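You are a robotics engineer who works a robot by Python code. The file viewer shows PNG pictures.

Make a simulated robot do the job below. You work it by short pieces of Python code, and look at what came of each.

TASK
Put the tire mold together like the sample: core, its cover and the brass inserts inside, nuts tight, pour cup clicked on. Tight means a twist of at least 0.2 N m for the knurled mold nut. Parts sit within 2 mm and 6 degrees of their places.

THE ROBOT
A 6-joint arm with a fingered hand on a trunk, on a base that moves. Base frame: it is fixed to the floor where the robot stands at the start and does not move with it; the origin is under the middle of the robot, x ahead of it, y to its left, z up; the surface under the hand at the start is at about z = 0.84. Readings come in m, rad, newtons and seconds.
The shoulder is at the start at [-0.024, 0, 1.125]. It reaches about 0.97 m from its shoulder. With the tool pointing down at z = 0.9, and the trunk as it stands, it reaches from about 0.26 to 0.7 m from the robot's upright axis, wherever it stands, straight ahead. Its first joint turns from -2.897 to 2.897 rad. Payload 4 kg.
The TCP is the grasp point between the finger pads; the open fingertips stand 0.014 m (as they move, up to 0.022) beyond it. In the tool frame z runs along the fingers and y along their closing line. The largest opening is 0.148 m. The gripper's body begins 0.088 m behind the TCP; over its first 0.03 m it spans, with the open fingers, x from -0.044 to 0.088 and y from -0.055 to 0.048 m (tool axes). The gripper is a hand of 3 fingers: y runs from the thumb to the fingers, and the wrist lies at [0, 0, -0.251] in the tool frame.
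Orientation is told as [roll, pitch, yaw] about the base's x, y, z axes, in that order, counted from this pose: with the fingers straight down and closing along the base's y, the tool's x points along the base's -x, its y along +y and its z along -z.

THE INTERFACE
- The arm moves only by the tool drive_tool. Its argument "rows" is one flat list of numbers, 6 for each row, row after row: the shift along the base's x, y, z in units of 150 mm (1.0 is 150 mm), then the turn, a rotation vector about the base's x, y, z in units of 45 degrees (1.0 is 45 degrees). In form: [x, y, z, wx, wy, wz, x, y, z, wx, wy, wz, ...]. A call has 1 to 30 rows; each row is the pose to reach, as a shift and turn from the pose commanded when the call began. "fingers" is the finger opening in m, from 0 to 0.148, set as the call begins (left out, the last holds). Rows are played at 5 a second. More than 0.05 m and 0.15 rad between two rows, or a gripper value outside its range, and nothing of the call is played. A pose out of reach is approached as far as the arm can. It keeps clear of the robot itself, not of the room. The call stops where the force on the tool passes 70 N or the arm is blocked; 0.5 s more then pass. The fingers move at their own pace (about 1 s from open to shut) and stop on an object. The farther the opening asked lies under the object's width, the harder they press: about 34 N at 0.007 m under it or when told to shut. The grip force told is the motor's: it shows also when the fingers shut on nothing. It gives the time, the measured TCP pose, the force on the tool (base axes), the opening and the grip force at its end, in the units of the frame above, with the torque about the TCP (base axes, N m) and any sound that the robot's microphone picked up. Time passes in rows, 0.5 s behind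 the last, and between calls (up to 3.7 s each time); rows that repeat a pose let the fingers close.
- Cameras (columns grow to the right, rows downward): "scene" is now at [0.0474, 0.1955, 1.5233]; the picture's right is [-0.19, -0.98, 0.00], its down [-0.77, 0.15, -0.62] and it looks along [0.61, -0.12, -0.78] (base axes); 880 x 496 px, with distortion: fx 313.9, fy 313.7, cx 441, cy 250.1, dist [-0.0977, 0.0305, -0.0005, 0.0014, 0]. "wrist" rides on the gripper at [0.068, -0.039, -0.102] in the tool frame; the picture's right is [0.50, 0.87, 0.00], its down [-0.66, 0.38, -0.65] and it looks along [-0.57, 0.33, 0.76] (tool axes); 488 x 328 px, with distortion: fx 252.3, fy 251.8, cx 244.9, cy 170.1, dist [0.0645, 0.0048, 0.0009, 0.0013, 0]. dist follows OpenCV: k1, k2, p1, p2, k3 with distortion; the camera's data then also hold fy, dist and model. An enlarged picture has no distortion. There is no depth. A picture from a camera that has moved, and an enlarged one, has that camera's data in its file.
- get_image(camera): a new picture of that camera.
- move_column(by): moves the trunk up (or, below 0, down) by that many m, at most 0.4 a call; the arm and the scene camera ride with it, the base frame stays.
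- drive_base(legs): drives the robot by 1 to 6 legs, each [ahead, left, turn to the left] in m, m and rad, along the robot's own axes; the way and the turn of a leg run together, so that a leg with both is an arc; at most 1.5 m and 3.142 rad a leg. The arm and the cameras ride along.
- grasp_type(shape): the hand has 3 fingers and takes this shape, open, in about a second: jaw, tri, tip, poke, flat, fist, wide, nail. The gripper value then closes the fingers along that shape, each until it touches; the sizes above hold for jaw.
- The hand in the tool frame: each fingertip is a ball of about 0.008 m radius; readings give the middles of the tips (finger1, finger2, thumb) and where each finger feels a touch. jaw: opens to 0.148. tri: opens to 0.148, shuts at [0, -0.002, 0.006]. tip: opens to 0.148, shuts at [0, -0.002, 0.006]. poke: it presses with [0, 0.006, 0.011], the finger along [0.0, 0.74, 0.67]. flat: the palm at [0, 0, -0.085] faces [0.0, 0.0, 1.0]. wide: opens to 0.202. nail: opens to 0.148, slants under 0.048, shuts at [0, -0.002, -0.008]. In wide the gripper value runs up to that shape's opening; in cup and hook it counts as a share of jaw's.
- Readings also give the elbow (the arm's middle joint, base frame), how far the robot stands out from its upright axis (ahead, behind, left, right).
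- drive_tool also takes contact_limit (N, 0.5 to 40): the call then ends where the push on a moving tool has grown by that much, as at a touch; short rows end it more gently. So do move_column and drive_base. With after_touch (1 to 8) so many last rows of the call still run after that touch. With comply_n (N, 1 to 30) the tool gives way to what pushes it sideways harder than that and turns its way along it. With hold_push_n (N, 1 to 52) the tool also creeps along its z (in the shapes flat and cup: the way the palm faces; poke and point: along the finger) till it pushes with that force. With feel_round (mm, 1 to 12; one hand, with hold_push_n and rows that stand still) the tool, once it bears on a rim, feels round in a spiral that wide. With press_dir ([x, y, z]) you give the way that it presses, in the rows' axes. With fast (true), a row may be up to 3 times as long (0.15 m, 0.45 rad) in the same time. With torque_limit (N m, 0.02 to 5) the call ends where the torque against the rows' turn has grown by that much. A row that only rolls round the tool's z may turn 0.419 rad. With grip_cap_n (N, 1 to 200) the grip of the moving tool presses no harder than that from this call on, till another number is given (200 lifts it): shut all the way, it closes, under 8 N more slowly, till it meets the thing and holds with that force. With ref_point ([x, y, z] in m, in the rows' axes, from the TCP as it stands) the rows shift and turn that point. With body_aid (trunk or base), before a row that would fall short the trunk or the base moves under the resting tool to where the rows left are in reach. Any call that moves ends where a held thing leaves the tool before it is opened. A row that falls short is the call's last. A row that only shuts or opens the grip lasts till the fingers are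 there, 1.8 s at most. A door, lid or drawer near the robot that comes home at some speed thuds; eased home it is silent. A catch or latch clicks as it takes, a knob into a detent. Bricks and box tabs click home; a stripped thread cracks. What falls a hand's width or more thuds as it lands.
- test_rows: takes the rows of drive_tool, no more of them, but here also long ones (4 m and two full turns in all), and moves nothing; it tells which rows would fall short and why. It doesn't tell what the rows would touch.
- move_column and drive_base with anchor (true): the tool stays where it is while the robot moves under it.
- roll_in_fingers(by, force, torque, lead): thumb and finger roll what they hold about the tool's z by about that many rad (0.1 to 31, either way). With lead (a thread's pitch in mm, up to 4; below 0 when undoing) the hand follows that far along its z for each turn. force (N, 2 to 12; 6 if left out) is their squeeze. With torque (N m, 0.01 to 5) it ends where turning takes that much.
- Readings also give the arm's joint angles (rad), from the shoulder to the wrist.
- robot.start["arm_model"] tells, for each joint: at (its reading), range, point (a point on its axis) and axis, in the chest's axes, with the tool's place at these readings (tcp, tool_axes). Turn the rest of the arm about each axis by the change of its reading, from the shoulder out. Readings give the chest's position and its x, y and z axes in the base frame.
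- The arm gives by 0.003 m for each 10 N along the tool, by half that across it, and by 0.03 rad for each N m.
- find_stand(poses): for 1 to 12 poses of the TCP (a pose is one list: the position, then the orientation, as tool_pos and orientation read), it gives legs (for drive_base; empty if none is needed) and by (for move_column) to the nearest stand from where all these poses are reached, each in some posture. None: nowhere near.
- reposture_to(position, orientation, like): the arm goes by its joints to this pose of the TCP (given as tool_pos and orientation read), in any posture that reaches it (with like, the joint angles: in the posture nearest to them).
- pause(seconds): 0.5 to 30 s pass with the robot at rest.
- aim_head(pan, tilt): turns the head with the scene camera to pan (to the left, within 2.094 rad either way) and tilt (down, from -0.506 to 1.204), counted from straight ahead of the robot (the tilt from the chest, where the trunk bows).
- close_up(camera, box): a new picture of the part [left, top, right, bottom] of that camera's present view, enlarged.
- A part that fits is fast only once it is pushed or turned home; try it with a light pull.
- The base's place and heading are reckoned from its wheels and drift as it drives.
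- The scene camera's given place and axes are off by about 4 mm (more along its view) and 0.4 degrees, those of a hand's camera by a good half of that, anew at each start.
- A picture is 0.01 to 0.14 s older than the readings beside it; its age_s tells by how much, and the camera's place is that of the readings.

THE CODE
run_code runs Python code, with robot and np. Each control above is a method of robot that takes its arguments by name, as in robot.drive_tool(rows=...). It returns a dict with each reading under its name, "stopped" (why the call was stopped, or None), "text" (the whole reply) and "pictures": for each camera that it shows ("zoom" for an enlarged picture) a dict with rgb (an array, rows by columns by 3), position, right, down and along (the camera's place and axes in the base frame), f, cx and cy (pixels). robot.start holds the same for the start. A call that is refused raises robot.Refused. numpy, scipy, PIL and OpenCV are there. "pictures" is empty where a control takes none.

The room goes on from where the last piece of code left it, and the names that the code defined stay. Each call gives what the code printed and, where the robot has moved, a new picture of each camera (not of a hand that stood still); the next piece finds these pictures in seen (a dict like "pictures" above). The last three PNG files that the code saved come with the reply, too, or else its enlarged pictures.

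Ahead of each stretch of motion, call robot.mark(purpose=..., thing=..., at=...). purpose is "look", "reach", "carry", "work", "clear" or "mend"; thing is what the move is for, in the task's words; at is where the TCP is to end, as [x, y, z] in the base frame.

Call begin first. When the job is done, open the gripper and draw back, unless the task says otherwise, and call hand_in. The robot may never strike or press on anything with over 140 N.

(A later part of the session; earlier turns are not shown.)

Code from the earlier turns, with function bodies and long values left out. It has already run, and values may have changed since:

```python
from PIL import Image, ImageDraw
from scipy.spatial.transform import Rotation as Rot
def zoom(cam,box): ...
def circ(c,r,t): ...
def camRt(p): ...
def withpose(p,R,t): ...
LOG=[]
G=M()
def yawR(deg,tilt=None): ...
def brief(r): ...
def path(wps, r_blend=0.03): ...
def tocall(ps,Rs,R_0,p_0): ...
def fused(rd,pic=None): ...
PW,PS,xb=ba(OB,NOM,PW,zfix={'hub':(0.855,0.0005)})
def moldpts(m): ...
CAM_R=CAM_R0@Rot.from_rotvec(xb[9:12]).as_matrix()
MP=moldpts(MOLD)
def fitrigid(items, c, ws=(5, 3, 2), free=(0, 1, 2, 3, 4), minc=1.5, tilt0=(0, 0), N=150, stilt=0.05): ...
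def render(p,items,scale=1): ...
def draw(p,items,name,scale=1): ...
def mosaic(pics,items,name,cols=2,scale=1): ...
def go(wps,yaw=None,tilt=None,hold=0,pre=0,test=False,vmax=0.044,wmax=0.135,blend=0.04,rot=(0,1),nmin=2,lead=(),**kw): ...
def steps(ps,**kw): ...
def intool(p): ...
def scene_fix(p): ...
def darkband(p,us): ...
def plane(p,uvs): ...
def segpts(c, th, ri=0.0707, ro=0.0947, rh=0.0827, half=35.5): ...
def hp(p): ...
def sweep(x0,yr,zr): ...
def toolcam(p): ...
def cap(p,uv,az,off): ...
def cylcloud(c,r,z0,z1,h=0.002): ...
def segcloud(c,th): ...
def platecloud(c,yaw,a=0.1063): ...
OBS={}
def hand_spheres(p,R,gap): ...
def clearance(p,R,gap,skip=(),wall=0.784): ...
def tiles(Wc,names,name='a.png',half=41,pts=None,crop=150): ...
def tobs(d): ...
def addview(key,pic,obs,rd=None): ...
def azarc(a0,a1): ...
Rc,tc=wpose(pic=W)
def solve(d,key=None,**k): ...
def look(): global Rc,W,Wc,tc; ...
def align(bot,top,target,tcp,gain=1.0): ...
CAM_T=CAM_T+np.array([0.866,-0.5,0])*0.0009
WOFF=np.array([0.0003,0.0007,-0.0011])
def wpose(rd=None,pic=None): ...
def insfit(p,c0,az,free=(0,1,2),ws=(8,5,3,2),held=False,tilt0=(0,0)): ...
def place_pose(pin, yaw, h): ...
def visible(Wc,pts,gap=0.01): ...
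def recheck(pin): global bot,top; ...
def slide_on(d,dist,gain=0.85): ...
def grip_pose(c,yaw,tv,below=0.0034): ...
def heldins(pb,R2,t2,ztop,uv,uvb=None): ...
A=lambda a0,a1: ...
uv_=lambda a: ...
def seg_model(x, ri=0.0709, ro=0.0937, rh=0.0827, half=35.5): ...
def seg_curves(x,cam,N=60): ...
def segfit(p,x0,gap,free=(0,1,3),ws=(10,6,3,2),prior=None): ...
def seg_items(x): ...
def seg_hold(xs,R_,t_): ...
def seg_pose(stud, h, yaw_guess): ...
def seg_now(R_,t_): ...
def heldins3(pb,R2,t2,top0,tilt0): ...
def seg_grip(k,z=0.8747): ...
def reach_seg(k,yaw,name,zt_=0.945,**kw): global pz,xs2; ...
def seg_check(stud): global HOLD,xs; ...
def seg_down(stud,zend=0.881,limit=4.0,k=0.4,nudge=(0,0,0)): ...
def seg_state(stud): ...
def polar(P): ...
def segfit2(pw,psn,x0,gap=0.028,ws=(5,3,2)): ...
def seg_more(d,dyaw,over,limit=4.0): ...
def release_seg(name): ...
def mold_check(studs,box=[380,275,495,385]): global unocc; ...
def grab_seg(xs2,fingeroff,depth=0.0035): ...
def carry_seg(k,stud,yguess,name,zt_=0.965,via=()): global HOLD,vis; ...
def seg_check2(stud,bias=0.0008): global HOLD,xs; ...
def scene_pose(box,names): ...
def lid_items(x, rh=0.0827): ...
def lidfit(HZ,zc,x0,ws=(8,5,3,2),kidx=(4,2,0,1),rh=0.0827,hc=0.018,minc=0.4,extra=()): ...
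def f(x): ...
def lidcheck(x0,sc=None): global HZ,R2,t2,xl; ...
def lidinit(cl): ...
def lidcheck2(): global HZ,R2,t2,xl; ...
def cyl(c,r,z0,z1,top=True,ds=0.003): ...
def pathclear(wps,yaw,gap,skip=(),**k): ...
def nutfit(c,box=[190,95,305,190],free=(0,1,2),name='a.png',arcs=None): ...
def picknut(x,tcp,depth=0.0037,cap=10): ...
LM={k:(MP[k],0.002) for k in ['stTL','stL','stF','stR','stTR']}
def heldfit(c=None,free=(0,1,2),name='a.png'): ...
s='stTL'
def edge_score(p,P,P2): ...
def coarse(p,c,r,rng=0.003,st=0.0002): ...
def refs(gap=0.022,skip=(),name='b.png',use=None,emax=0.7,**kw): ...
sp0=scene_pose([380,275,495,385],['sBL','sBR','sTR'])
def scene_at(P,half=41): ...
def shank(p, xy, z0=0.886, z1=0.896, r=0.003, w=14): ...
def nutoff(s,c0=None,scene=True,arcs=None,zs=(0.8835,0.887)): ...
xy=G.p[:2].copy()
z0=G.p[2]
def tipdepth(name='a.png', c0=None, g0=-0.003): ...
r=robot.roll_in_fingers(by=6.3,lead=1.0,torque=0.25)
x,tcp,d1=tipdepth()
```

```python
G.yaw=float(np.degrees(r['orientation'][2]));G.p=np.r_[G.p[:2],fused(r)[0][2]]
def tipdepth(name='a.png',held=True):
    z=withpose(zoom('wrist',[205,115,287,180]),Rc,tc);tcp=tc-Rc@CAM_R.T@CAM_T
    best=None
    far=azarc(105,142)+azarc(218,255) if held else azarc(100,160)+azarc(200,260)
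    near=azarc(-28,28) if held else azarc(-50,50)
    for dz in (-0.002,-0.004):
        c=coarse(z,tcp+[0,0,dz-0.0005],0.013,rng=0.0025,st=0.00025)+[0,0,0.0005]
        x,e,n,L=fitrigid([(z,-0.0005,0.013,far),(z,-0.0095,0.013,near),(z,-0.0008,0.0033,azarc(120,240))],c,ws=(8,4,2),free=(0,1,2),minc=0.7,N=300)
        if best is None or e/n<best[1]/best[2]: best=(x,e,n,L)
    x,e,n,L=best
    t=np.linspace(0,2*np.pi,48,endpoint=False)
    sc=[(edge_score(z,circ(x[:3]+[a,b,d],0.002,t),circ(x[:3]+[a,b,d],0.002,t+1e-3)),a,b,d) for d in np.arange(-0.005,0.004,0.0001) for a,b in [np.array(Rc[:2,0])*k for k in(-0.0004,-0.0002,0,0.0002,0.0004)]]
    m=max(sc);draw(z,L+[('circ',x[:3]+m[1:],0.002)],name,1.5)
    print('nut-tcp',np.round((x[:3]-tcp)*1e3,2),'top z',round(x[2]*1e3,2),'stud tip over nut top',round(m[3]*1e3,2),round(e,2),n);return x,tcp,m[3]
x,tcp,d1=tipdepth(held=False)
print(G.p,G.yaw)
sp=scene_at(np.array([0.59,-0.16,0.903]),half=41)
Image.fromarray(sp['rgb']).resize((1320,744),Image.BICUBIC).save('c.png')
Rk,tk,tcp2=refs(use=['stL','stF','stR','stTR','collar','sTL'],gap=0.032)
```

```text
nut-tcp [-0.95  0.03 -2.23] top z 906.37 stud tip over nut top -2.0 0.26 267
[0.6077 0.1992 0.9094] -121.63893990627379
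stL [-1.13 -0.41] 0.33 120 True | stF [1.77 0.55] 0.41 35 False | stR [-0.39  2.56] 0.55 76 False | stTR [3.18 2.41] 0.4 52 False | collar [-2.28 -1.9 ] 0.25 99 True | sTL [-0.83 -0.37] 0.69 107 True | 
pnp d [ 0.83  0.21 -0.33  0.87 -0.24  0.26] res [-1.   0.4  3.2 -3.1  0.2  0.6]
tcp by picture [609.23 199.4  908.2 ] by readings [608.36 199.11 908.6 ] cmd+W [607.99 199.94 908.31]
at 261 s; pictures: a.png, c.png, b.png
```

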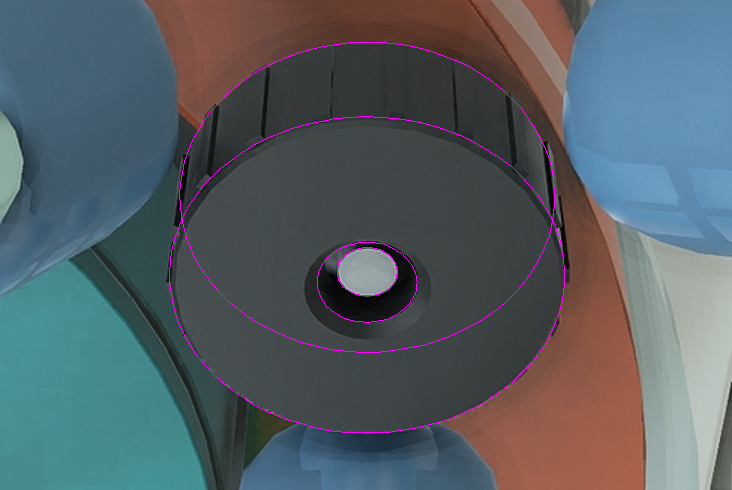

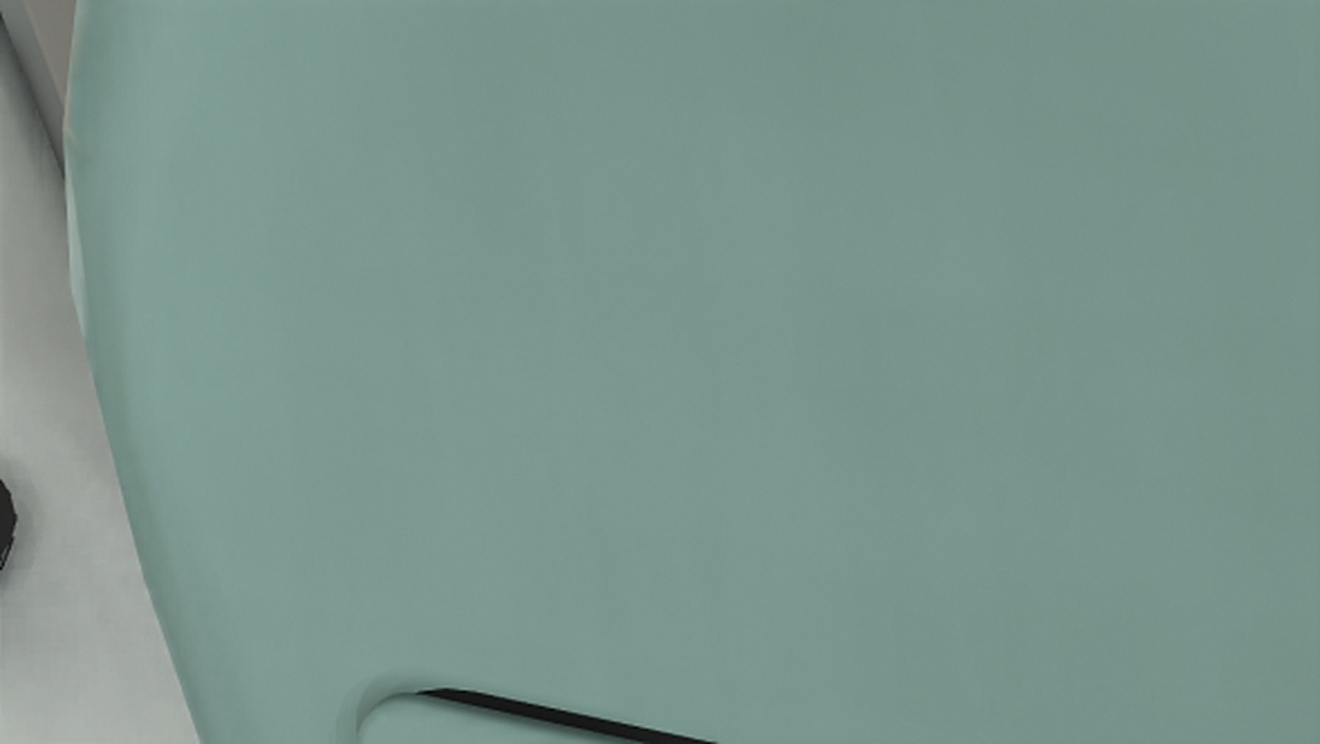

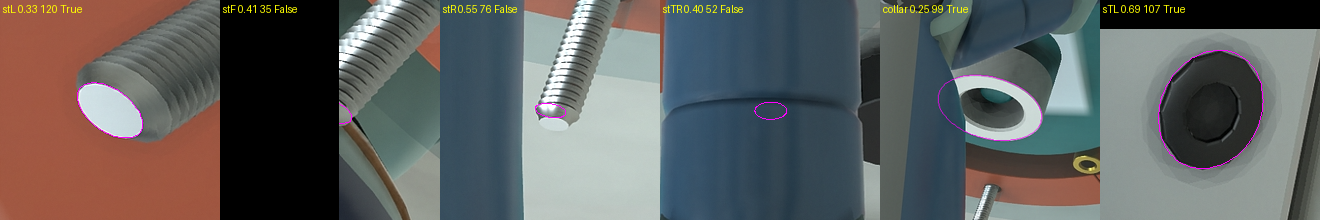

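```python
def ramp(total,wmax=0.41):
    a=abs(total)
    for n in range(1,40):
        w=np.minimum(1,np.minimum(np.arange(1,n+1),np.arange(n,0,-1))*0.45)
        if a*w.max()/w.sum()<=wmax: break
    return np.sign(total)*a*np.cumsum(w)/w.sum()
def roll(cw,dz=0.0,pre=1,post=0,wmax=0.41,dxy=(0,0),quiet=False,**kw):
    an=ramp(cw,wmax);an=np.r_[np.zeros(pre),an,np.full(post,an[-1])]
    rows=[]
    for a in an: rows+=[dxy[0]*a/cw/0.15,dxy[1]*a/cw/0.15,dz*a/cw/0.15,0,0,-a/np.radians(45)]
    q0=G.last['joint angles'][6];t0=G.last['time']
    r=robot.drive_tool(rows=[float(v) for v in rows],**kw);G.last=r
    done=cw
    if r['stopped']:
        y=np.degrees(r['orientation'][2]);yq=G.yaw-np.degrees(r['joint angles'][6]-q0);y=yq+(y-yq+180)%360-180;done=np.radians(G.yaw-y)
    G.yaw-=np.degrees(done);G.p=G.p+np.r_[dxy,dz]*done/cw
    LOG.append((G.p.copy(),G.yaw,{k:v for k,v in r.items() if k!='pictures'}))
    print(f"t {r['time']} (+{r['time']-t0:.1f}) turned {done:.2f} yaw {G.yaw:.1f} q7 {r['joint angles'][6]} pos {r['tool_pos']} F {r['ft_force']} T {r['wrist_torque']} gap {r['finger_gap']} grip {r['grip_force']} stop {r['stopped']}")
    ex=[l for l in r['text'].split('\n') if any(w in l.lower() for w in('sound','click','crack','thud','heard'))]
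    if ex: print('   ',ex)
    return r
def toq7(q): return q-G.last['joint angles'][6]
r=roll(toq7(-2.78),dz=0.001,pre=0,fingers=0.029)
r=roll(toq7(2.78),dz=-0.00088,fingers=0.0,grip_cap_n=14,torque_limit=0.1)
look();x,tcp,d1=tipdepth()
```

```text
t 263.6 (+2.6) turned -3.84 yaw 98.3 q7 -2.796 pos [0.6076, 0.1986, 0.9111] F [0.5, 0.3, 0.0] T [-0.02, 0.02, -0.01] gap 0.0277 grip 0.0 stop None
t 267.7 (+4.1) turned 5.58 yaw -221.2 q7 2.773 pos [0.6084, 0.1991, 0.91] F [-0.3, -0.4, -0.6] T [0.0, 0.01, -0.01] gap 0.0209 grip 14.0 stop None
nut-tcp [ 0.03  1.78 -2.74] top z 905.48 stud tip over nut top -1.1 0.17 199
at 268 s; pictures: scene, wrist, a.png
```

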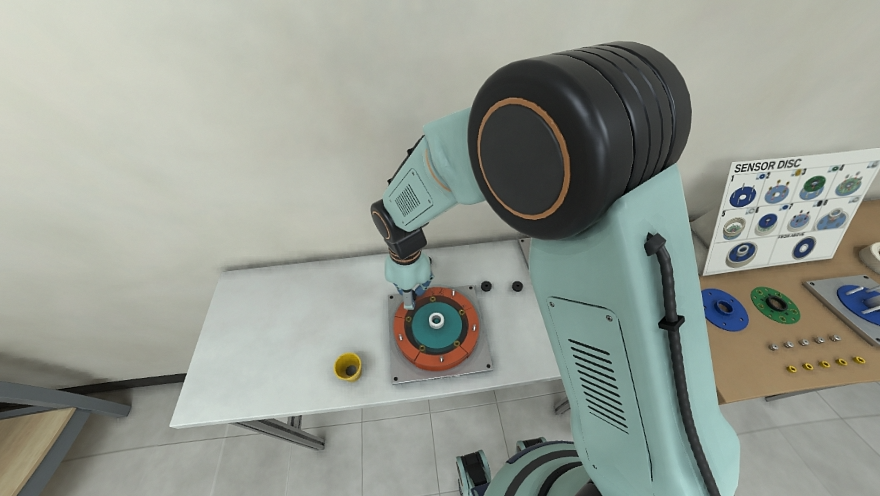

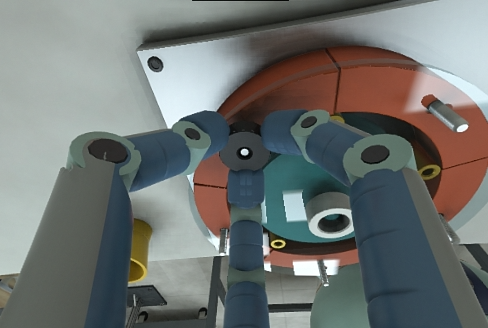

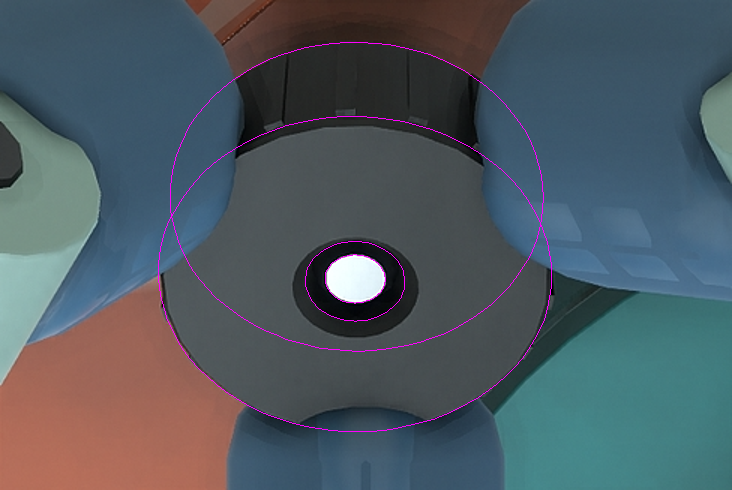

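```python
def stroke(cap=14,tl=0.1):
    roll(toq7(-2.78),fingers=0.029)
    return roll(toq7(2.78),dz=-0.00088,fingers=0.0,grip_cap_n=cap,torque_limit=tl)
d=d1
for i in range(3):
    r=stroke();look();x,tcp,d2=tipdepth()
    if r['stopped'] or d2-d<0.0006: break
    d=d2
```

```text
t 272.0 (+4.3) turned -5.55 yaw 96.9 q7 -2.77 pos [0.6081, 0.199, 0.9119] F [-0.6, -0.1, 0.7] T [0.03, -0.04, 0.0] gap 0.0279 grip 0.0 stop None
t 276.3 (+4.3) turned 5.55 yaw -221.0 q7 2.772 pos [0.6087, 0.2001, 0.9092] F [0.1, 1.3, -0.5] T [-0.01, -0.01, 0.0] gap 0.0211 grip 9.5 stop None
nut-tcp [-0.13  0.97 -2.92] top z 904.92 stud tip over nut top -0.2 0.2 199
t 280.6 (+4.3) turned -5.55 yaw 97.1 q7 -2.768 pos [0.609, 0.1986, 0.9111] F [0.1, 0.8, 1.0] T [0.0, 0.04, 0.02] gap 0.0283 grip 0.0 stop None
t 284.7 (+4.1) turned 5.55 yaw -220.8 q7 2.775 pos [0.6079, 0.1993, 0.9081] F [0.0, 1.2, -0.2] T [0.01, -0.03, 0.03] gap 0.0225 grip 14.0 stop None
nut-tcp [-0.29  1.38 -3.42] top z 903.54 stud tip over nut top 0.8 0.47 164
t 288.7 (+4.0) turned -5.55 yaw 97.5 q7 -2.777 pos [0.6077, 0.1993, 0.9083] F [-0.4, 0.2, 0.0] T [-0.02, 0.02, -0.01] gap 0.0296 grip 0.1 stop None
t 292.5 (+3.8) turned 4.59 yaw -165.7 q7 1.815 pos [0.6085, 0.1982, 0.9074] F [2.1, 0.7, 0.0] T [0.01, -0.01, 0.18] gap 0.0224 grip 14.1 stop stopped in row 14: the torque grew by the amount asked; the commanded pose is now the measured one
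nut-tcp [-1.26  0.55 -2.56] top z 903.39 stud tip over nut top 1.3 0.47 169
at 292 s; pictures: scene, wrist, a.png
```

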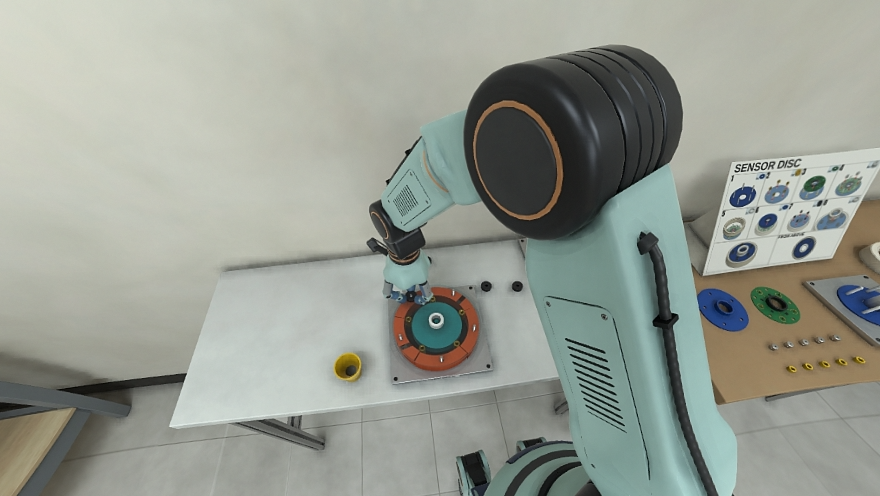

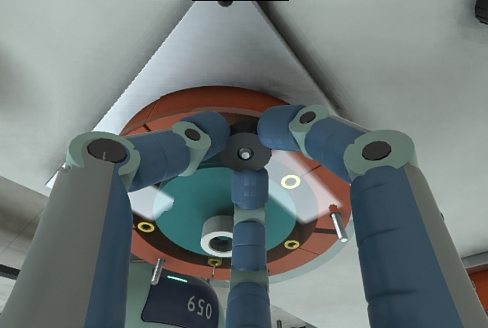

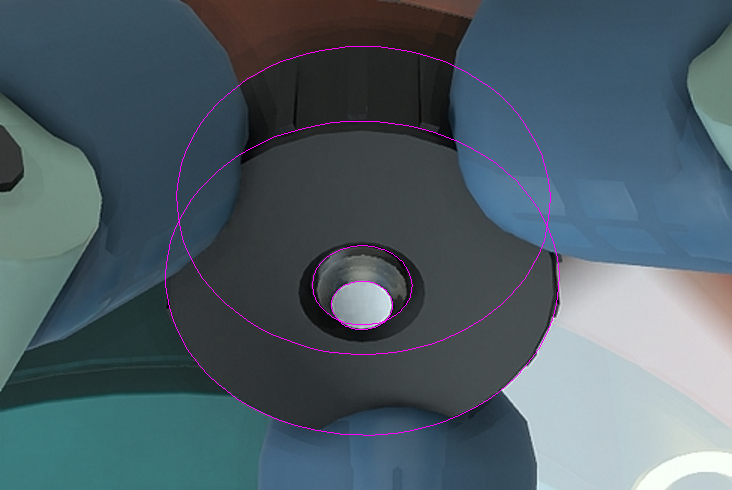

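```python
G.p=fused(G.last)[0]
def tighten(target=0.31,cap=32,amax=0.8,w=0.06):
    t0=G.last['wrist_torque'][2];amax=min(amax,toq7(2.86))
    r=roll(amax,wmax=w,pre=1,fingers=0.0,grip_cap_n=cap,torque_limit=float(max(0.05,target-max(0,t0))))
    if r['stopped']: G.p=fused(r)[0]
    return r
r=tighten();print(r['text'])
look();x,tcp,d2=tipdepth()
```

```text
t 294.8 (+2.3) turned 0.28 yaw -181.7 q7 2.093 pos [0.6104, 0.2008, 0.908] F [1.7, 1.0, -0.3] T [-0.05, -0.02, 0.32] gap 0.0234 grip 32.0 stop stopped in row 8: the torque grew by the amount asked; the commanded pose is now the measured one
time: 294.8
tool_pos: [0.6104, 0.2008, 0.908]
orientation: [-0.004, -0.011, 3.112]
ft_force: [1.7, 1.0, -0.3]
wrist_torque: [-0.05, -0.02, 0.32]
finger_gap: 0.0234
grip_force: 32.0
shape: tip
fingertips: [[0.0153, 0.0072, 0.004], [-0.0146, 0.0096, 0.0054], [0.0001, -0.0174, 0.0038]]
touch: [[0.0111, 0.0049, 0.0043], [-0.0121, 0.0066, 0.0046], [0.0002, -0.0125, 0.0034]]
joint angles: [-0.433, 0.489, 0.0, 1.888, -0.079, 0.653, 2.093]
elbow: [0.4043, 0.0874, 1.4108]
joints allow a turn about the tool's z of: [0.873, -5.061]
trunk travel left (down, up): [-0.275, 0.042]
robot x, y, heading: [0.1954, 0.0004, 0.005]
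stands out: [0.51, 0.278, 0.347, 0.26]
chest position: [0.1414, -0.0001, 1.1297]
chest axes: [[0.9912, -0.0014, -0.1323], [0.0014, 1.0, 0.0], [0.1323, -0.0002, 0.9912]]
head pan, tilt: [-0.19, 0.897]
stopped in row 8: the torque grew by the amount asked; the commanded pose is now the measured one
nut-tcp [-1.54  0.49 -2.1 ] top z 903.88 stud tip over nut top 1.4 0.5 158
at 295 s; pictures: scene, wrist, a.png
```

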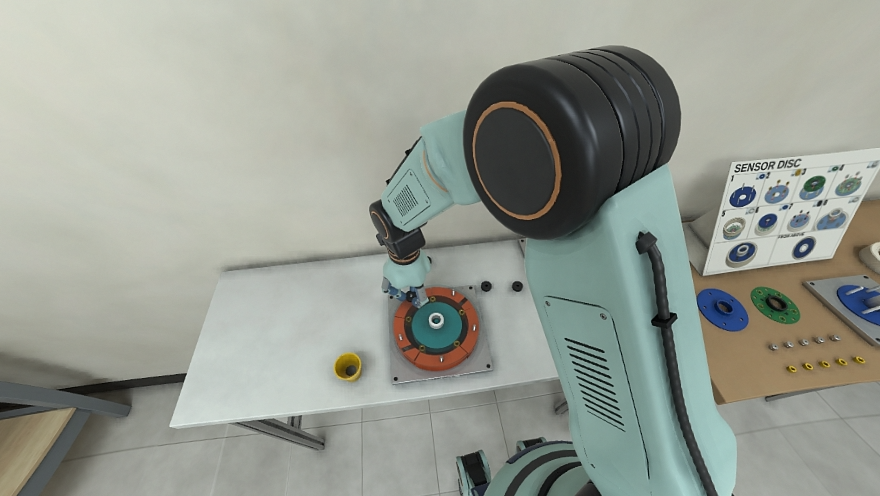

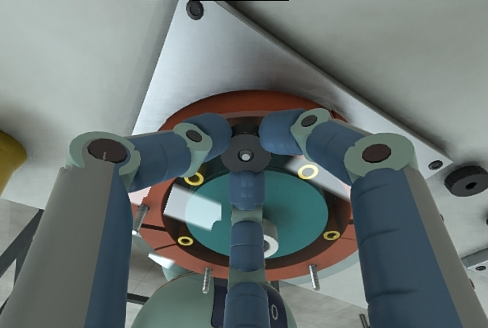

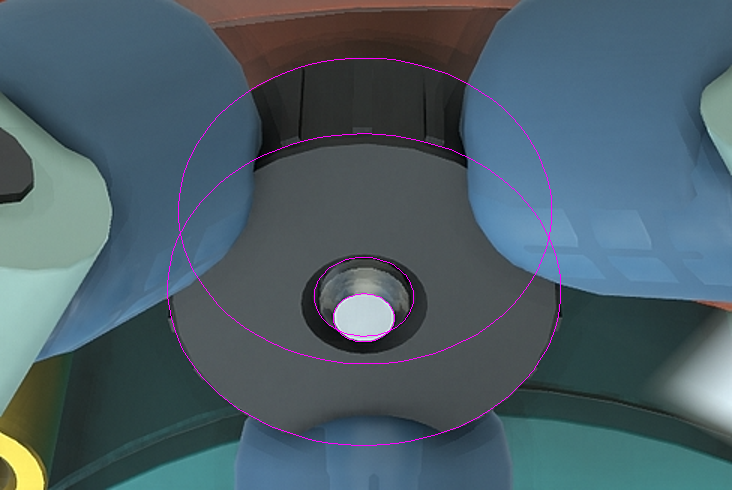

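```python
def resync():
    p,R=fused(G.last);G.p=p.copy();rv=Rot.from_matrix(R@yawR(G.yaw).T).as_rotvec();G.tilt=np.r_[rv[:2],0];G.yaw+=np.degrees(rv[2]);print('resync',G.p,G.yaw,G.tilt)
resync()
za=withpose(zoom('scene',[60,345,225,438]),*camRt(sp0))
zb=withpose(zoom('scene',[200,235,365,328]),*camRt(sp0))
it=[('line',[[0.784+d+0.0515*y,y,z_] for y in np.linspace(0.2,1.8,30)]) for d,z_ in((0,0.0),(0,0.8402))]
mosaic([za,zb],[it,it],'a.png',cols=1)
```

```text
resync [0.6095 0.2005 0.907 ] -181.72714093555942 [0.0041 0.0103 0.    ]
at 295 s; pictures: a.png
```

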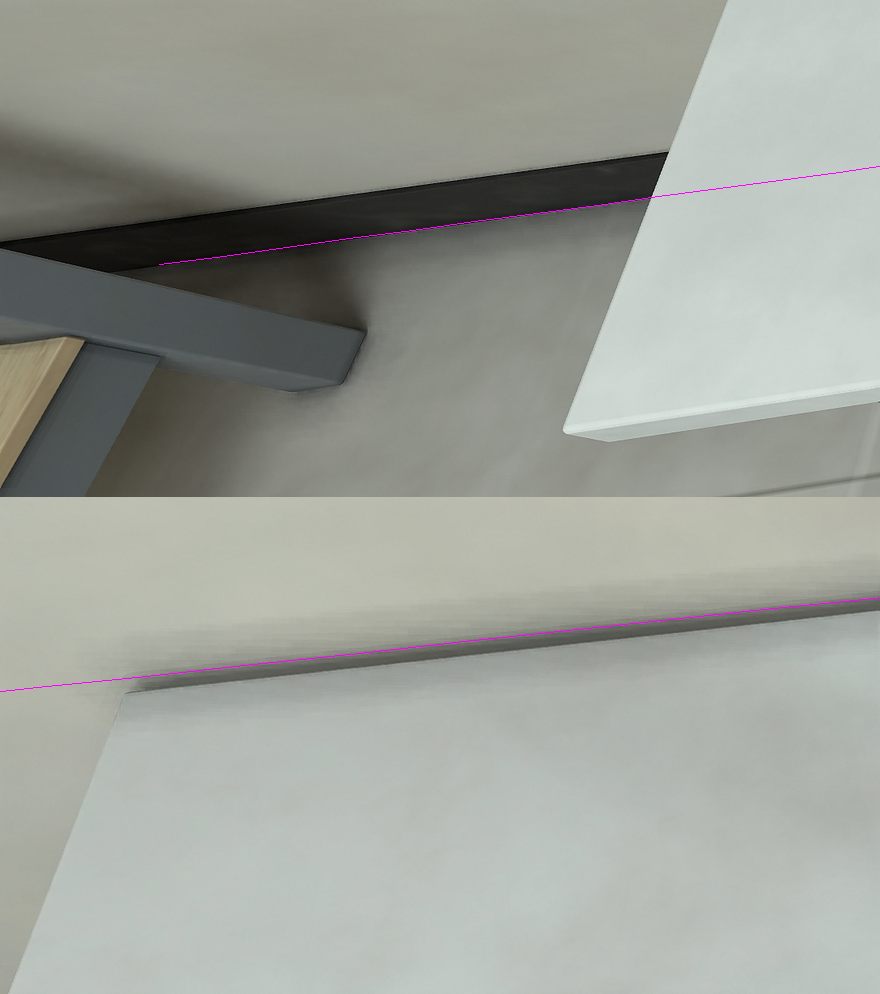

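```python
za=withpose(zoom('scene',[300,190,520,314]),*camRt(sp0))
wc=G.p+[0,0,0.251]
it=[('ball',wc,0.052),('circ',G.p+[0,0,0.11],0.048),('circ',G.p+[0,0,0.19],0.048),('circ',wc,0.003)]
draw(za,it,'a.png',1.5)
za=withpose(zoom('scene',[385,210,467,256]),*camRt(sp0));draw(za,it,'b.png',1.2)
```

```text
at 295 s; pictures: a.png, b.png
```

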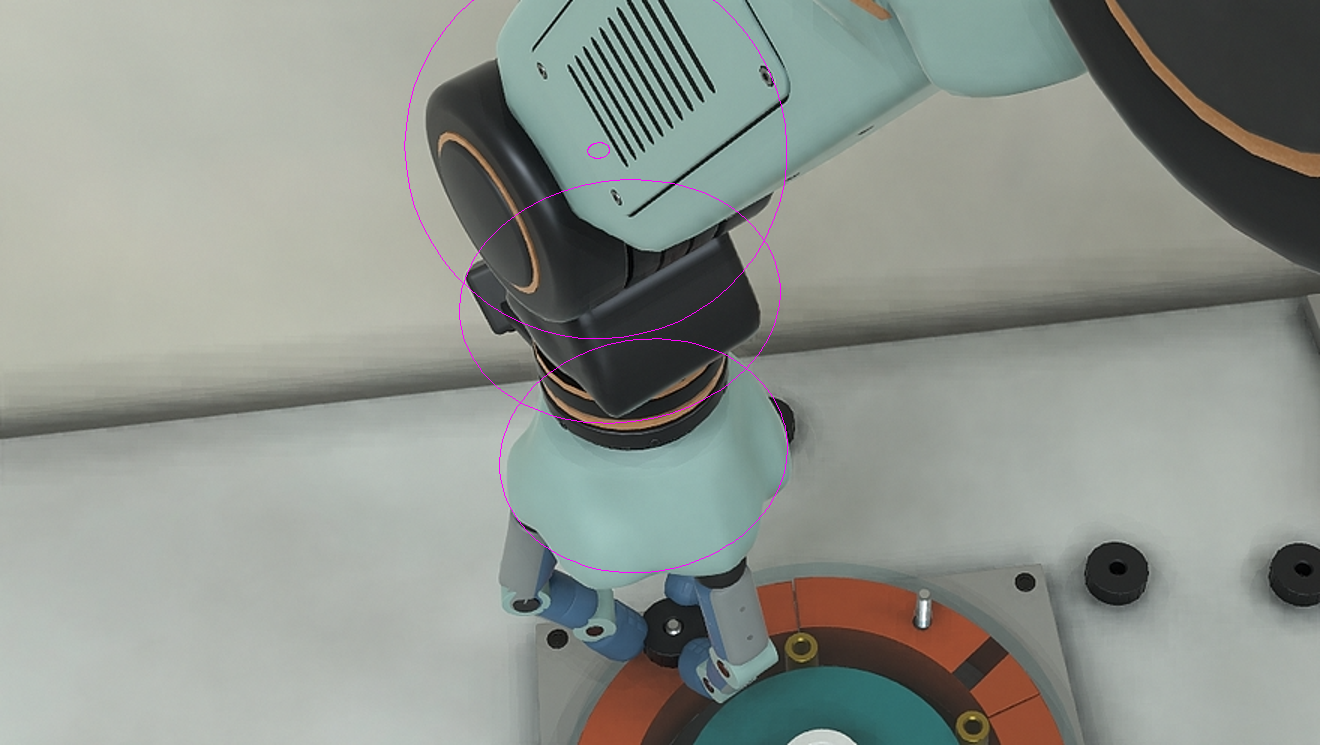

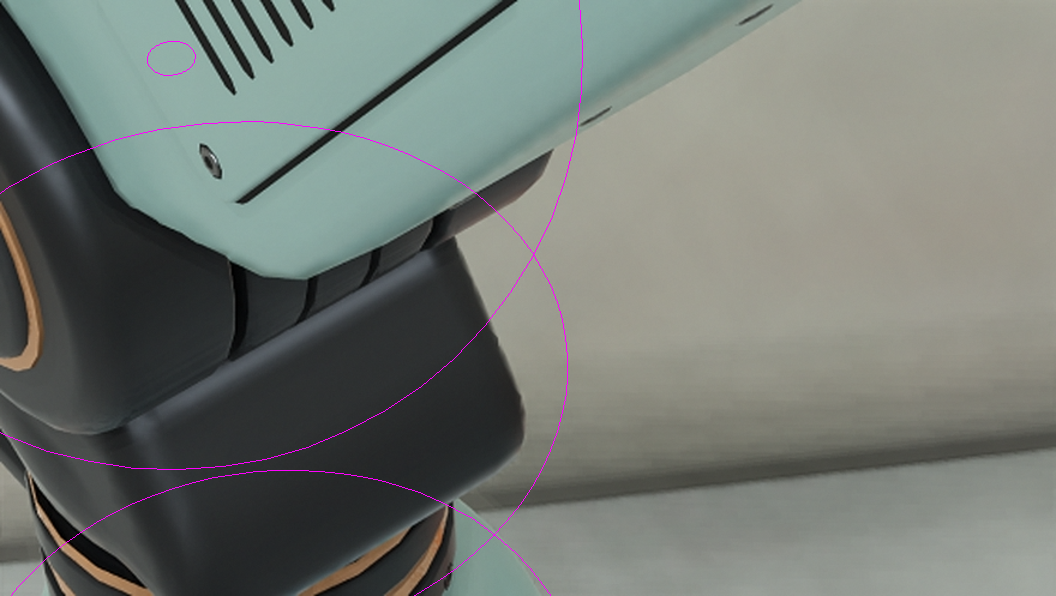

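```python
del OBS['nut2']
OBS['nTL']=cyl(MP['stTL'],0.0133,0.8905,0.9025)
def tonut(nm,pos,yaw,zc=0.936,rot=(0.1,0.7),via=(),run=True,vmax=0.034,blend=0.03,last='nTL'):
    tg=np.r_[np.array(pos[:2])-WOFF[:2],0.874];p0=G.p.copy()
    wps=[np.r_[p0[:2],zc]]+list(via)+[np.r_[tg[:2],zc-0.012],tg]
    c=pathclear(wps,yaw,0.031,skip=(last,),blend=blend,rot=rot,tilt=[0,0,0]);print([(round(a[0]*1e3),a[1]) for a,i in c][::3])
    if not run: return
    robot.mark(purpose='clear',thing='knurled mold nut',at=[float(p0[0]),float(p0[1]),zc])
    steps([p0],fingers=0.032)
    robot.mark(purpose='reach',thing='knurled mold nut',at=[float(tg[0]),float(tg[1]),0.858])
    r=go(wps,yaw=yaw,tilt=[0,0,0],blend=blend,rot=rot,vmax=vmax,hold=1,wmax=0.145)
    look();return r
tonut('nut1',PW['nut1'],-90,rot=(0.08,0.62),run=False)
```

```text
min clearance 1.6 lid [0.609 0.201 0.907] of 132
[(2, 'lid'), (2, 'lid'), (3, 'lid'), (5, 'lid'), (7, 'lid'), (9, 'lid'), (12, 'studs'), (14, 'studs'), (15, 'studs'), (17, 'studs'), (18, 'studs'), (20, 'studs'), (20, 'studs'), (19, 'studs'), (20, 'studs'), (20, 'studs'), (22, 'studs'), (24, 'studs'), (27, 'studs'), (29, 'lid'), (30, 'lid'), (31, 'lid'), (33, 'lid'), (35, 'lid'), (38, 'lid'), (40, 'wall'), (34, 'wall'), (29, 'wall'), (23, 'wall'), (18, 'wall'), (13, 'wall'), (9, 'wall'), (6, 'wall'), (4, 'wall'), (3, 'wall'), (3, 'wall'), (3, 'wall'), (3, 'wall'), (3, 'wall'), (3, 'wall'), (3, 'wall'), (3, 'wall'), (3, 'wall'), (3, 'wall')]
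at 295 s; pictures: none, as the robot has not moved
```

```python
r=tonut('nut1',PW['nut1'],-90,rot=(0.05,0.75))
x,tcp=nutfit(PW['nut1'])
```

```text
min clearance 1.7 lid [0.609 0.201 0.907] of 102
[(2, 'lid'), (2, 'lid'), (4, 'lid'), (7, 'lid'), (10, 'lid'), (13, 'studs'), (15, 'studs'), (17, 'studs'), (19, 'studs'), (20, 'studs'), (20, 'studs'), (21, 'studs'), (23, 'studs'), (26, 'studs'), (30, 'studs'), (31, 'lid'), (33, 'lid'), (35, 'lid'), (38, 'lid'), (41, 'wall'), (34, 'wall'), (27, 'wall'), (20, 'wall'), (14, 'wall'), (9, 'wall'), (5, 'wall'), (4, 'wall'), (3, 'wall'), (3, 'wall'), (3, 'wall'), (3, 'wall'), (3, 'wall'), (3, 'wall'), (3, 'wall')]
t 295.8 pos [0.6102, 0.2008, 0.908] ori [-0.003, -0.01, 3.099] F [-0.5, -1.1, 0.3] T [0.03, -0.01, -0.02] gap 0.0295 grip 0.0 stop None
    mean force: [0.06, 0.2, 0.04] | fingertips: [[0.0175, 0.0088, 0.0052], [-0.0184, 0.0107, 0.005], [0.0003, -0.0216, 0.0057]] | joint angles: [-0.431, 0.487, 0.0, 1.89, -0.077, 0.653, 2.101] | joints allow a turn about the tool's z of: [0.873, -5.061]
    cmd [0.6095 0.2005 0.907 ] -181.73 fused-cmd mm [-0.3 -0.5  0.2]
t 300.7 pos [0.735, 0.1423, 0.8737] ori [-0.003, -0.001, -1.586] F [-0.6, -0.4, -0.1] T [0.01, -0.01, 0.01] gap 0.0329 grip 0.0 stop None
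    fingertips: [[0.0202, 0.011, 0.0055], [-0.0198, 0.0118, 0.0049], [0.0007, -0.0246, 0.0053]] | joint angles: [-0.251, 0.737, 0.0, 1.482, -0.044, 0.799, 0.293] | joints allow a turn about the tool's z of: [2.618, -3.316]
    cmd [0.736  0.1444 0.874 ] -90 n 23 fused-cmd mm [-1.2 -1.7 -0.7]
nut [736.  143.9 852.5] tilt [0. 0.] 0.24 216 nut-tcp [  0.72   0.96 -19.92]
at 301 s; pictures: scene, wrist, a.png
```

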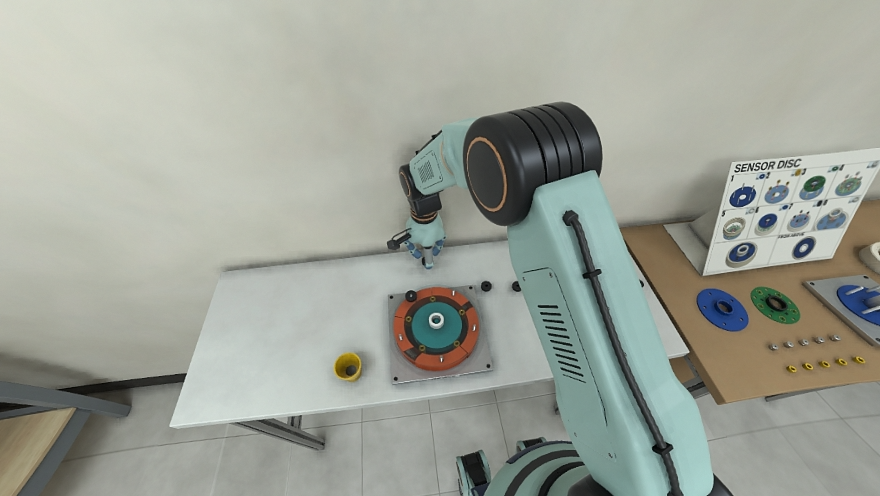

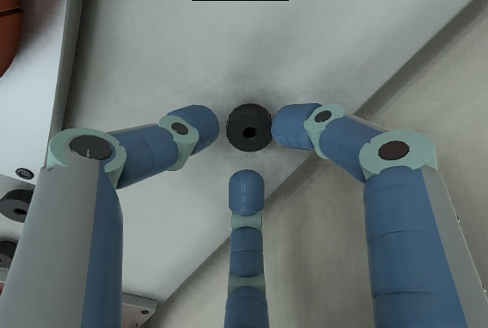

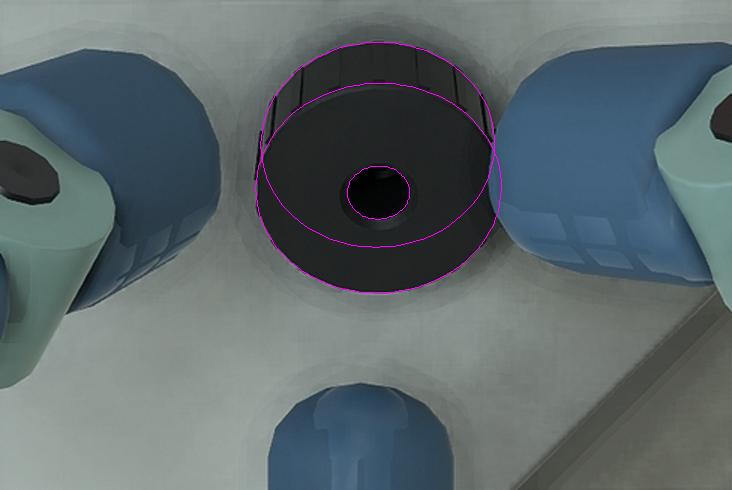

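```python
def AX(yaw=None):
    a=np.radians((G.yaw if yaw is None else yaw)-60);return np.array([np.cos(a)*0.00085-np.sin(a)*0.0004,np.sin(a)*0.00085+np.cos(a)*0.0004,0])
r=picknut(np.r_[x[:3]-AX(),0,0],tcp,depth=0.004,cap=12)
x,tcp=heldfit(AX()+[0,0,-0.003]);G.nrel=x[:3]-tcp;print('off axis',(G.nrel-AX())*1e3)
```

```text
t 302.0 pos [0.7353, 0.1428, 0.8587] ori [-0.003, 0.0, -1.586] F [0.0, -0.6, -0.2] T [-0.01, -0.02, 0.02] gap 0.0329 grip 0.1 stop None
    fingertips: [[0.0202, 0.011, 0.0055], [-0.0198, 0.0118, 0.0049], [0.0007, -0.0246, 0.0053]] | joint angles: [-0.251, 0.764, 0.0, 1.48, -0.045, 0.773, 0.293] | joints allow a turn about the tool's z of: [2.618, -3.316]
    cmd [0.7367 0.145  0.8579] -90 fused-cmd mm [-1.7 -1.8  0.4]
t 303.6 pos [0.7353, 0.1428, 0.8586] ori [-0.003, 0.0, -1.586] F [0.2, -1.4, 0.2] T [0.03, -0.03, -0.03] gap 0.023 grip 12.0 stop None
    mean force: [0.04, -0.12, 0.09] | fingertips: [[0.015, 0.0088, 0.0058], [-0.0157, 0.009, 0.0055], [-0.0006, -0.0185, 0.0054]] | touch: [[0.0096, 0.0063, 0.0052], [-0.0115, 0.0054, 0.0055], [0.0001, -0.0132, 0.0055]] | joint angles: [-0.251, 0.764, 0.0, 1.48, -0.045, 0.773, 0.293] | joints allow a turn about the tool's z of: [2.618, -3.316]
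    cmd [0.7367 0.145  0.8579] -90 fused-cmd mm [-1.7 -1.8  0.3]
nut-tcp [-0.85 -1.46 -3.35] tilt [0. 0.] 0.29 246
off axis [-0.3091 -0.6918 -3.3522]
at 304 s; pictures: scene, wrist, a.png
```

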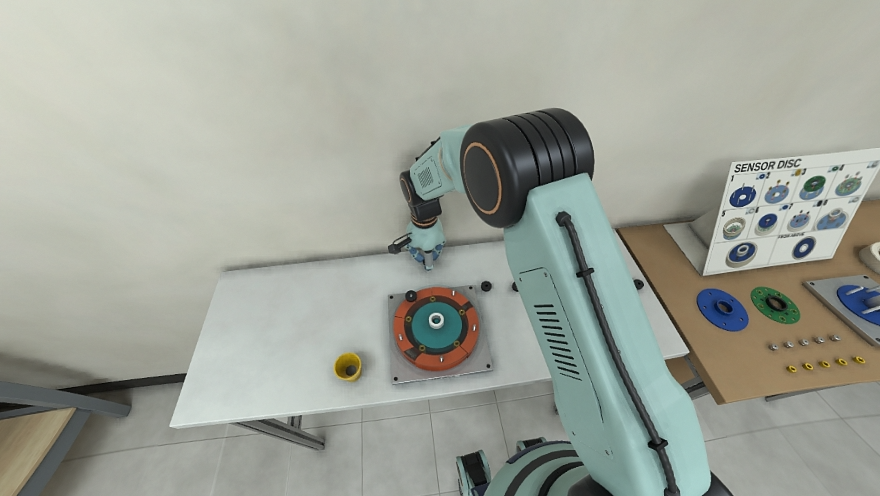

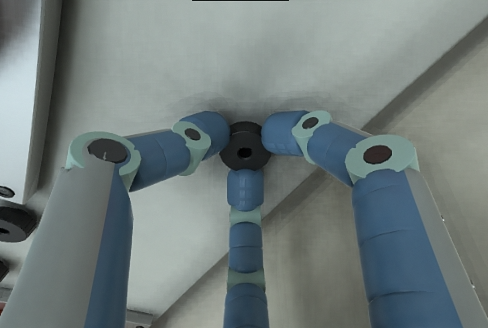

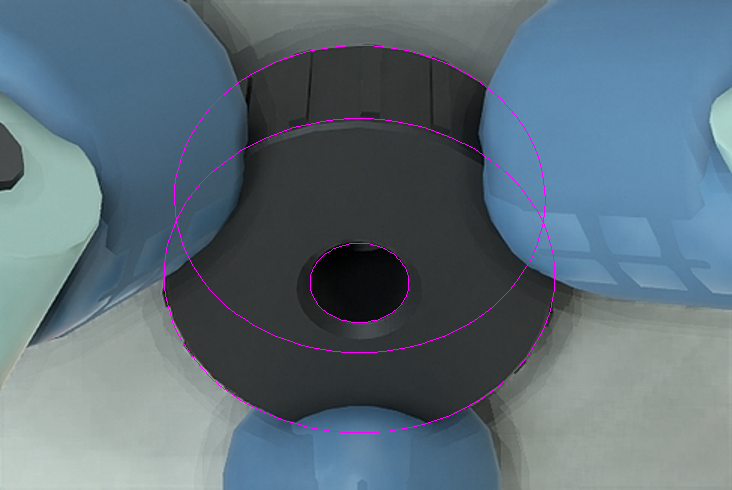

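```python
G.p[:2]+=[-0.001,-0.0013]
def plan2(wps,yaw,vmax=0.04,wmax=0.148,blend=0.03,r0=1,tilt=(0,0,0)):
    P,s_=path([G.p]+list(wps),blend);L=s_[-1];tot=np.radians(yaw-G.yaw);t0=np.array(G.tilt);t1=np.array(tilt,float)
    for n in range(4,200):
        u=np.arange(0,n+1)/n;a=min(0.5,max(0.25,2.5/n));uu=np.linspace(0,1,1001);vv=np.minimum(1,np.minimum(uu/a,(1-uu)/a));cum=np.r_[0,np.cumsum((vv[1:]+vv[:-1])/2)];cum/=cum[-1]
        f=np.interp(u,uu,cum);ps=np.c_[[np.interp(f*L,s_,P[:,k]) for k in range(3)]].T
        m=n-r0;w=np.minimum(1,np.minimum(np.arange(1,m+1),np.arange(m,0,-1))*0.5);g=np.r_[np.zeros(r0+1),np.cumsum(w)/w.sum()]
        Rs=[yawR(G.yaw+(yaw-G.yaw)*k,t0+(t1-t0)*k) for k in g]
        if np.linalg.norm(np.diff(ps,axis=0),axis=1).max()<=vmax and max(Rot.from_matrix(Rs[i+1]@Rs[i].T).magnitude() for i in range(n))<=wmax: break
    return list(ps[1:]),Rs[1:]
def go2(wps,yaw,gap,skip=(),hold=1,run=True,vmax=0.036,blend=0.03,r0=1,**kw):
    ps,Rs=plan2(wps,yaw,vmax=vmax,blend=blend,r0=r0);print(len(ps),[(round(c[0]*1e3),c[1]) for c in (clearance(p+WOFF,R,gap,skip)[0] for p,R in zip(ps,Rs))])
    if not run: return
    ps+=[ps[-1]]*hold;Rs+=[Rs[-1]]*hold;assert len(ps)<=30
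    r=robot.drive_tool(rows=tocall(ps,Rs,yawR(G.yaw,G.tilt),G.p),**kw);G.last=r
    if r['stopped']: print('STOPPED')
    else: G.p=np.array(ps[-1]);G.yaw=yaw;G.tilt=np.zeros(3)
    LOG.append((G.p.copy(),G.yaw,{k:v for k,v in r.items() if k!='pictures'}));brief(r);print('    cmd',G.p,round(G.yaw,2),'fused-cmd mm',np.round((fused(r)[0]-G.p)*1e3,1));return r
def topyaw(s): return float(np.degrees(np.arctan2(MP[s][1],MP[s][0]-0.171))+76.5)
del OBS['nut1']
s='stL';yw=topyaw(s);print(yw)
tg=np.r_[MP[s][:2]-WOFF[:2]+[0.0003,0.0],0.9255]
p0=G.p.copy();wps=[p0+[0,0,0.012],[0.70,0.16,0.94],[0.56,0.222,0.945],np.r_[tg[:2],0.94],tg]
go2(wps,yw,0.022,run=False,r0=2)
```

```text
110.56086800216403
27 [(3, 'wall'), (3, 'wall'), (4, 'wall'), (7, 'wall'), (10, 'wall'), (12, 'wall'), (15, 'wall'), (20, 'wall'), (28, 'wall'), (40, 'wall'), (44, 'nTL'), (33, 'nTL'), (25, 'nTL'), (23, 'studs'), (22, 'studs'), (24, 'nTL'), (24, 'studs'), (24, 'studs'), (26, 'nTL'), (31, 'nTL'), (28, 'studs'), (25, 'studs'), (22, 'studs'), (20, 'studs'), (17, 'studs'), (14, 'studs'), (14, 'studs')]
at 304 s; pictures: none, as the robot has not moved
```

```python
LM.pop('stTL')
for k in list(LM):
    if k.startswith('ip'): LM[k]=(LM[k][0],0.0064)
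robot.mark(purpose='carry',thing='knurled mold nut',at=[float(tg[0]),float(tg[1]),0.912])
r=go2(wps,yw,0.022,r0=2,hold=2)
off=nutoff(s,AX()+[0,0,-0.0033])
Rk,tk,tcp2=refs(skip=(s,));print('by landmarks',np.round((G.nrel+tcp2-MP[s]-[0,0,0.0126])*1e3,2))
```

```text
27 [(3, 'wall'), (3, 'wall'), (4, 'wall'), (7, 'wall'), (10, 'wall'), (12, 'wall'), (15, 'wall'), (20, 'wall'), (28, 'wall'), (40, 'wall'), (44, 'nTL'), (33, 'nTL'), (25, 'nTL'), (23, 'studs'), (22, 'studs'), (24, 'nTL'), (24, 'studs'), (24, 'studs'), (26, 'nTL'), (31, 'nTL'), (28, 'studs'), (25, 'studs'), (22, 'studs'), (20, 'studs'), (17, 'studs'), (14, 'studs'), (14, 'studs')]
t 309.5 pos [0.5184, 0.2322, 0.9247] ori [0.0, -0.004, 1.914] F [0.7, 0.5, 0.3] T [-0.01, 0.01, 0.04] gap 0.0228 grip 12.2 stop None
    mean force: [-0.09, -0.09, -0.42] | fingertips: [[0.015, 0.0088, 0.0058], [-0.0157, 0.009, 0.0055], [-0.0006, -0.0185, 0.0054]] | touch: [[0.0098, 0.006, 0.005], [-0.0121, 0.0059, 0.005], [-0.0003, -0.0131, 0.0048]] | joint angles: [-0.606, 0.342, 0.0, 2.115, -0.133, 0.576, -2.775] | joints allow a turn about the tool's z of: [5.76, -0.175]
    cmd [0.5174 0.2335 0.9255] 110.56 fused-cmd mm [ 0.5 -0.4 -0.5]
nut-tcp [ 0.23  1.53 -3.41] tilt [0. 0.] 0.24 247
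scene [2.86 0.04] 0.6 83
lat -0.03 [-0.61 -0.79  0.  ] width err -0.31 readings off [0.9  1.08 4.15] => off [ 0.99 -0.36  7.03]
stF [-0.94  1.54] 0.15 120 True | sBL [0.02 1.58] 0.36 102 True | ipL [-0.07  1.59] 0.83 118 False | ipFL [-0.43  1.86] 0.4 69 False | 
pnp d [ 0.3  -1.55 -0.52  0.88  0.53  1.37] res [-0.3 -1.5  0.7  2.2]
tcp by picture [518.21 232.17 923.56] by readings [518.03 233.71 924.  ] cmd+W [517.66 234.16 924.4 ]
by landmarks [ 1.08 -0.47  3.71]
at 310 s; pictures: scene, wrist, a.png, c.png, b.png
```

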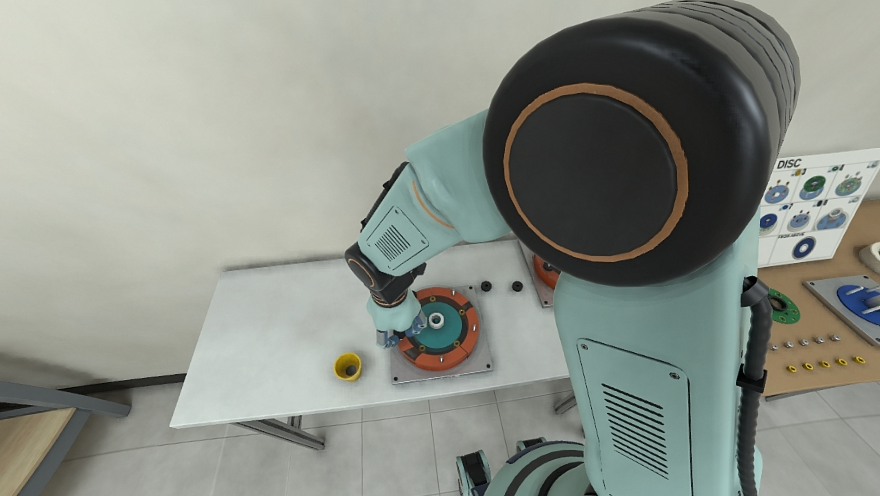

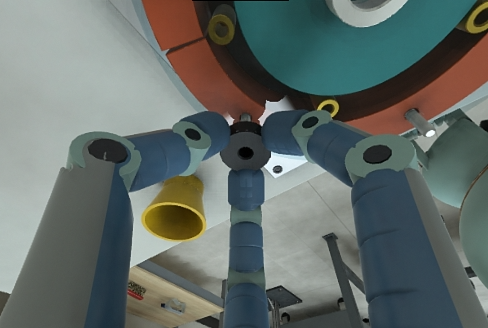

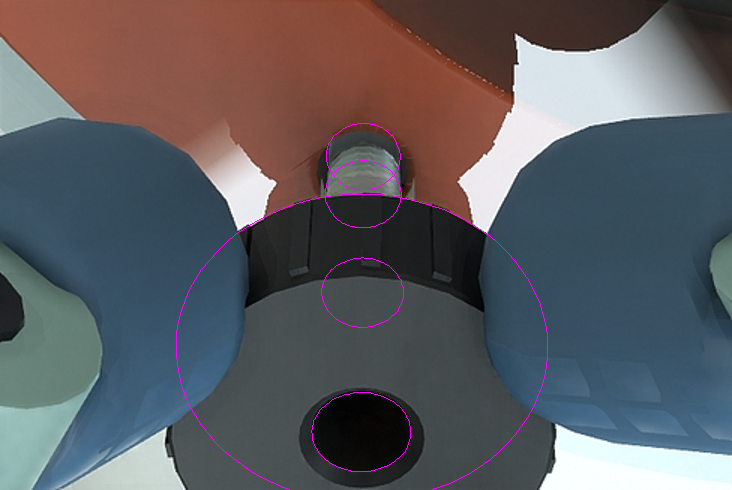

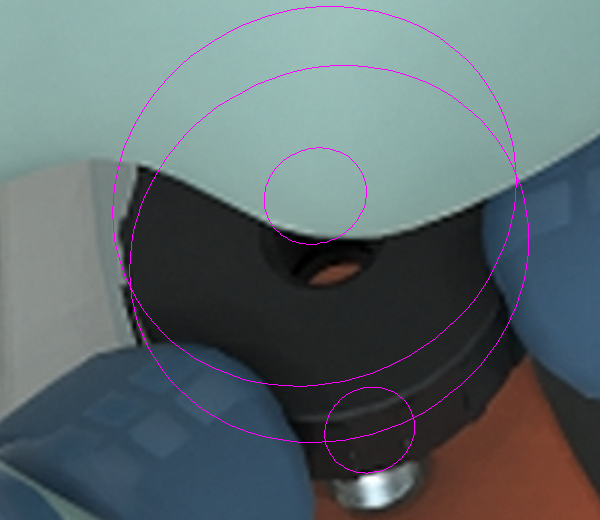

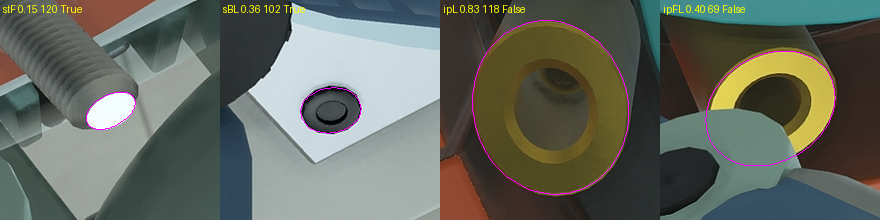

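```python
def seton(dxy,h):
    xy=G.p[:2]+np.array(dxy);z0=G.p[2]
    ds=[h*0.3,h*0.7,h+0.0003,h+0.0013,h+0.0025,h+0.0042,h+0.006,h+0.0075,h+0.0085,h+0.0092,h+0.0099,h+0.0106,h+0.0113,h+0.012]
    r=steps([np.r_[xy,z0-d] for d in ds],contact_limit=3);print('sank',round((z0-G.p[2])*1e3,1),'expected',round((h+0.0097)*1e3,1))
    look();return tipdepth()
x,tcp,d0=seton([-0.0007,0.0002],0.0037)
```

```text
resync z
t 312.8 pos [0.518, 0.2328, 0.9131] ori [-0.002, -0.004, 1.912] F [0.1, -0.3, 0.7] T [0.02, -0.01, -0.02] gap 0.0236 grip 11.7 stop stopped in row 14: the force on the tool changed by as much as was asked; the commanded pose now lies on the row's line, as far along as the tool got
    fingertips: [[0.0154, 0.0081, 0.0057], [-0.0157, 0.009, 0.0055], [-0.0006, -0.0185, 0.0054]] | touch: [[0.011, 0.0057, 0.0052], [-0.0109, 0.0064, 0.0056], [-0.0002, -0.0137, 0.0052]] | joint angles: [-0.606, 0.372, 0.0, 2.121, -0.141, 0.541, -2.761] | joints allow a turn about the tool's z of: [5.76, -0.175] | stopped in row 14: the force on the tool changed by as much as was asked; the commanded pose now lies on the row's line, as far along as the tool got
    cmd [0.5167 0.2337 0.9123] 110.56 fused-cmd mm [0.5 0.  0. ]
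sank 13.2 expected 13.4
nut-tcp [ 0.21  1.42 -3.04] top z 908.23 stud tip over nut top -2.9 0.2 207
at 313 s; pictures: scene, wrist, a.png
```

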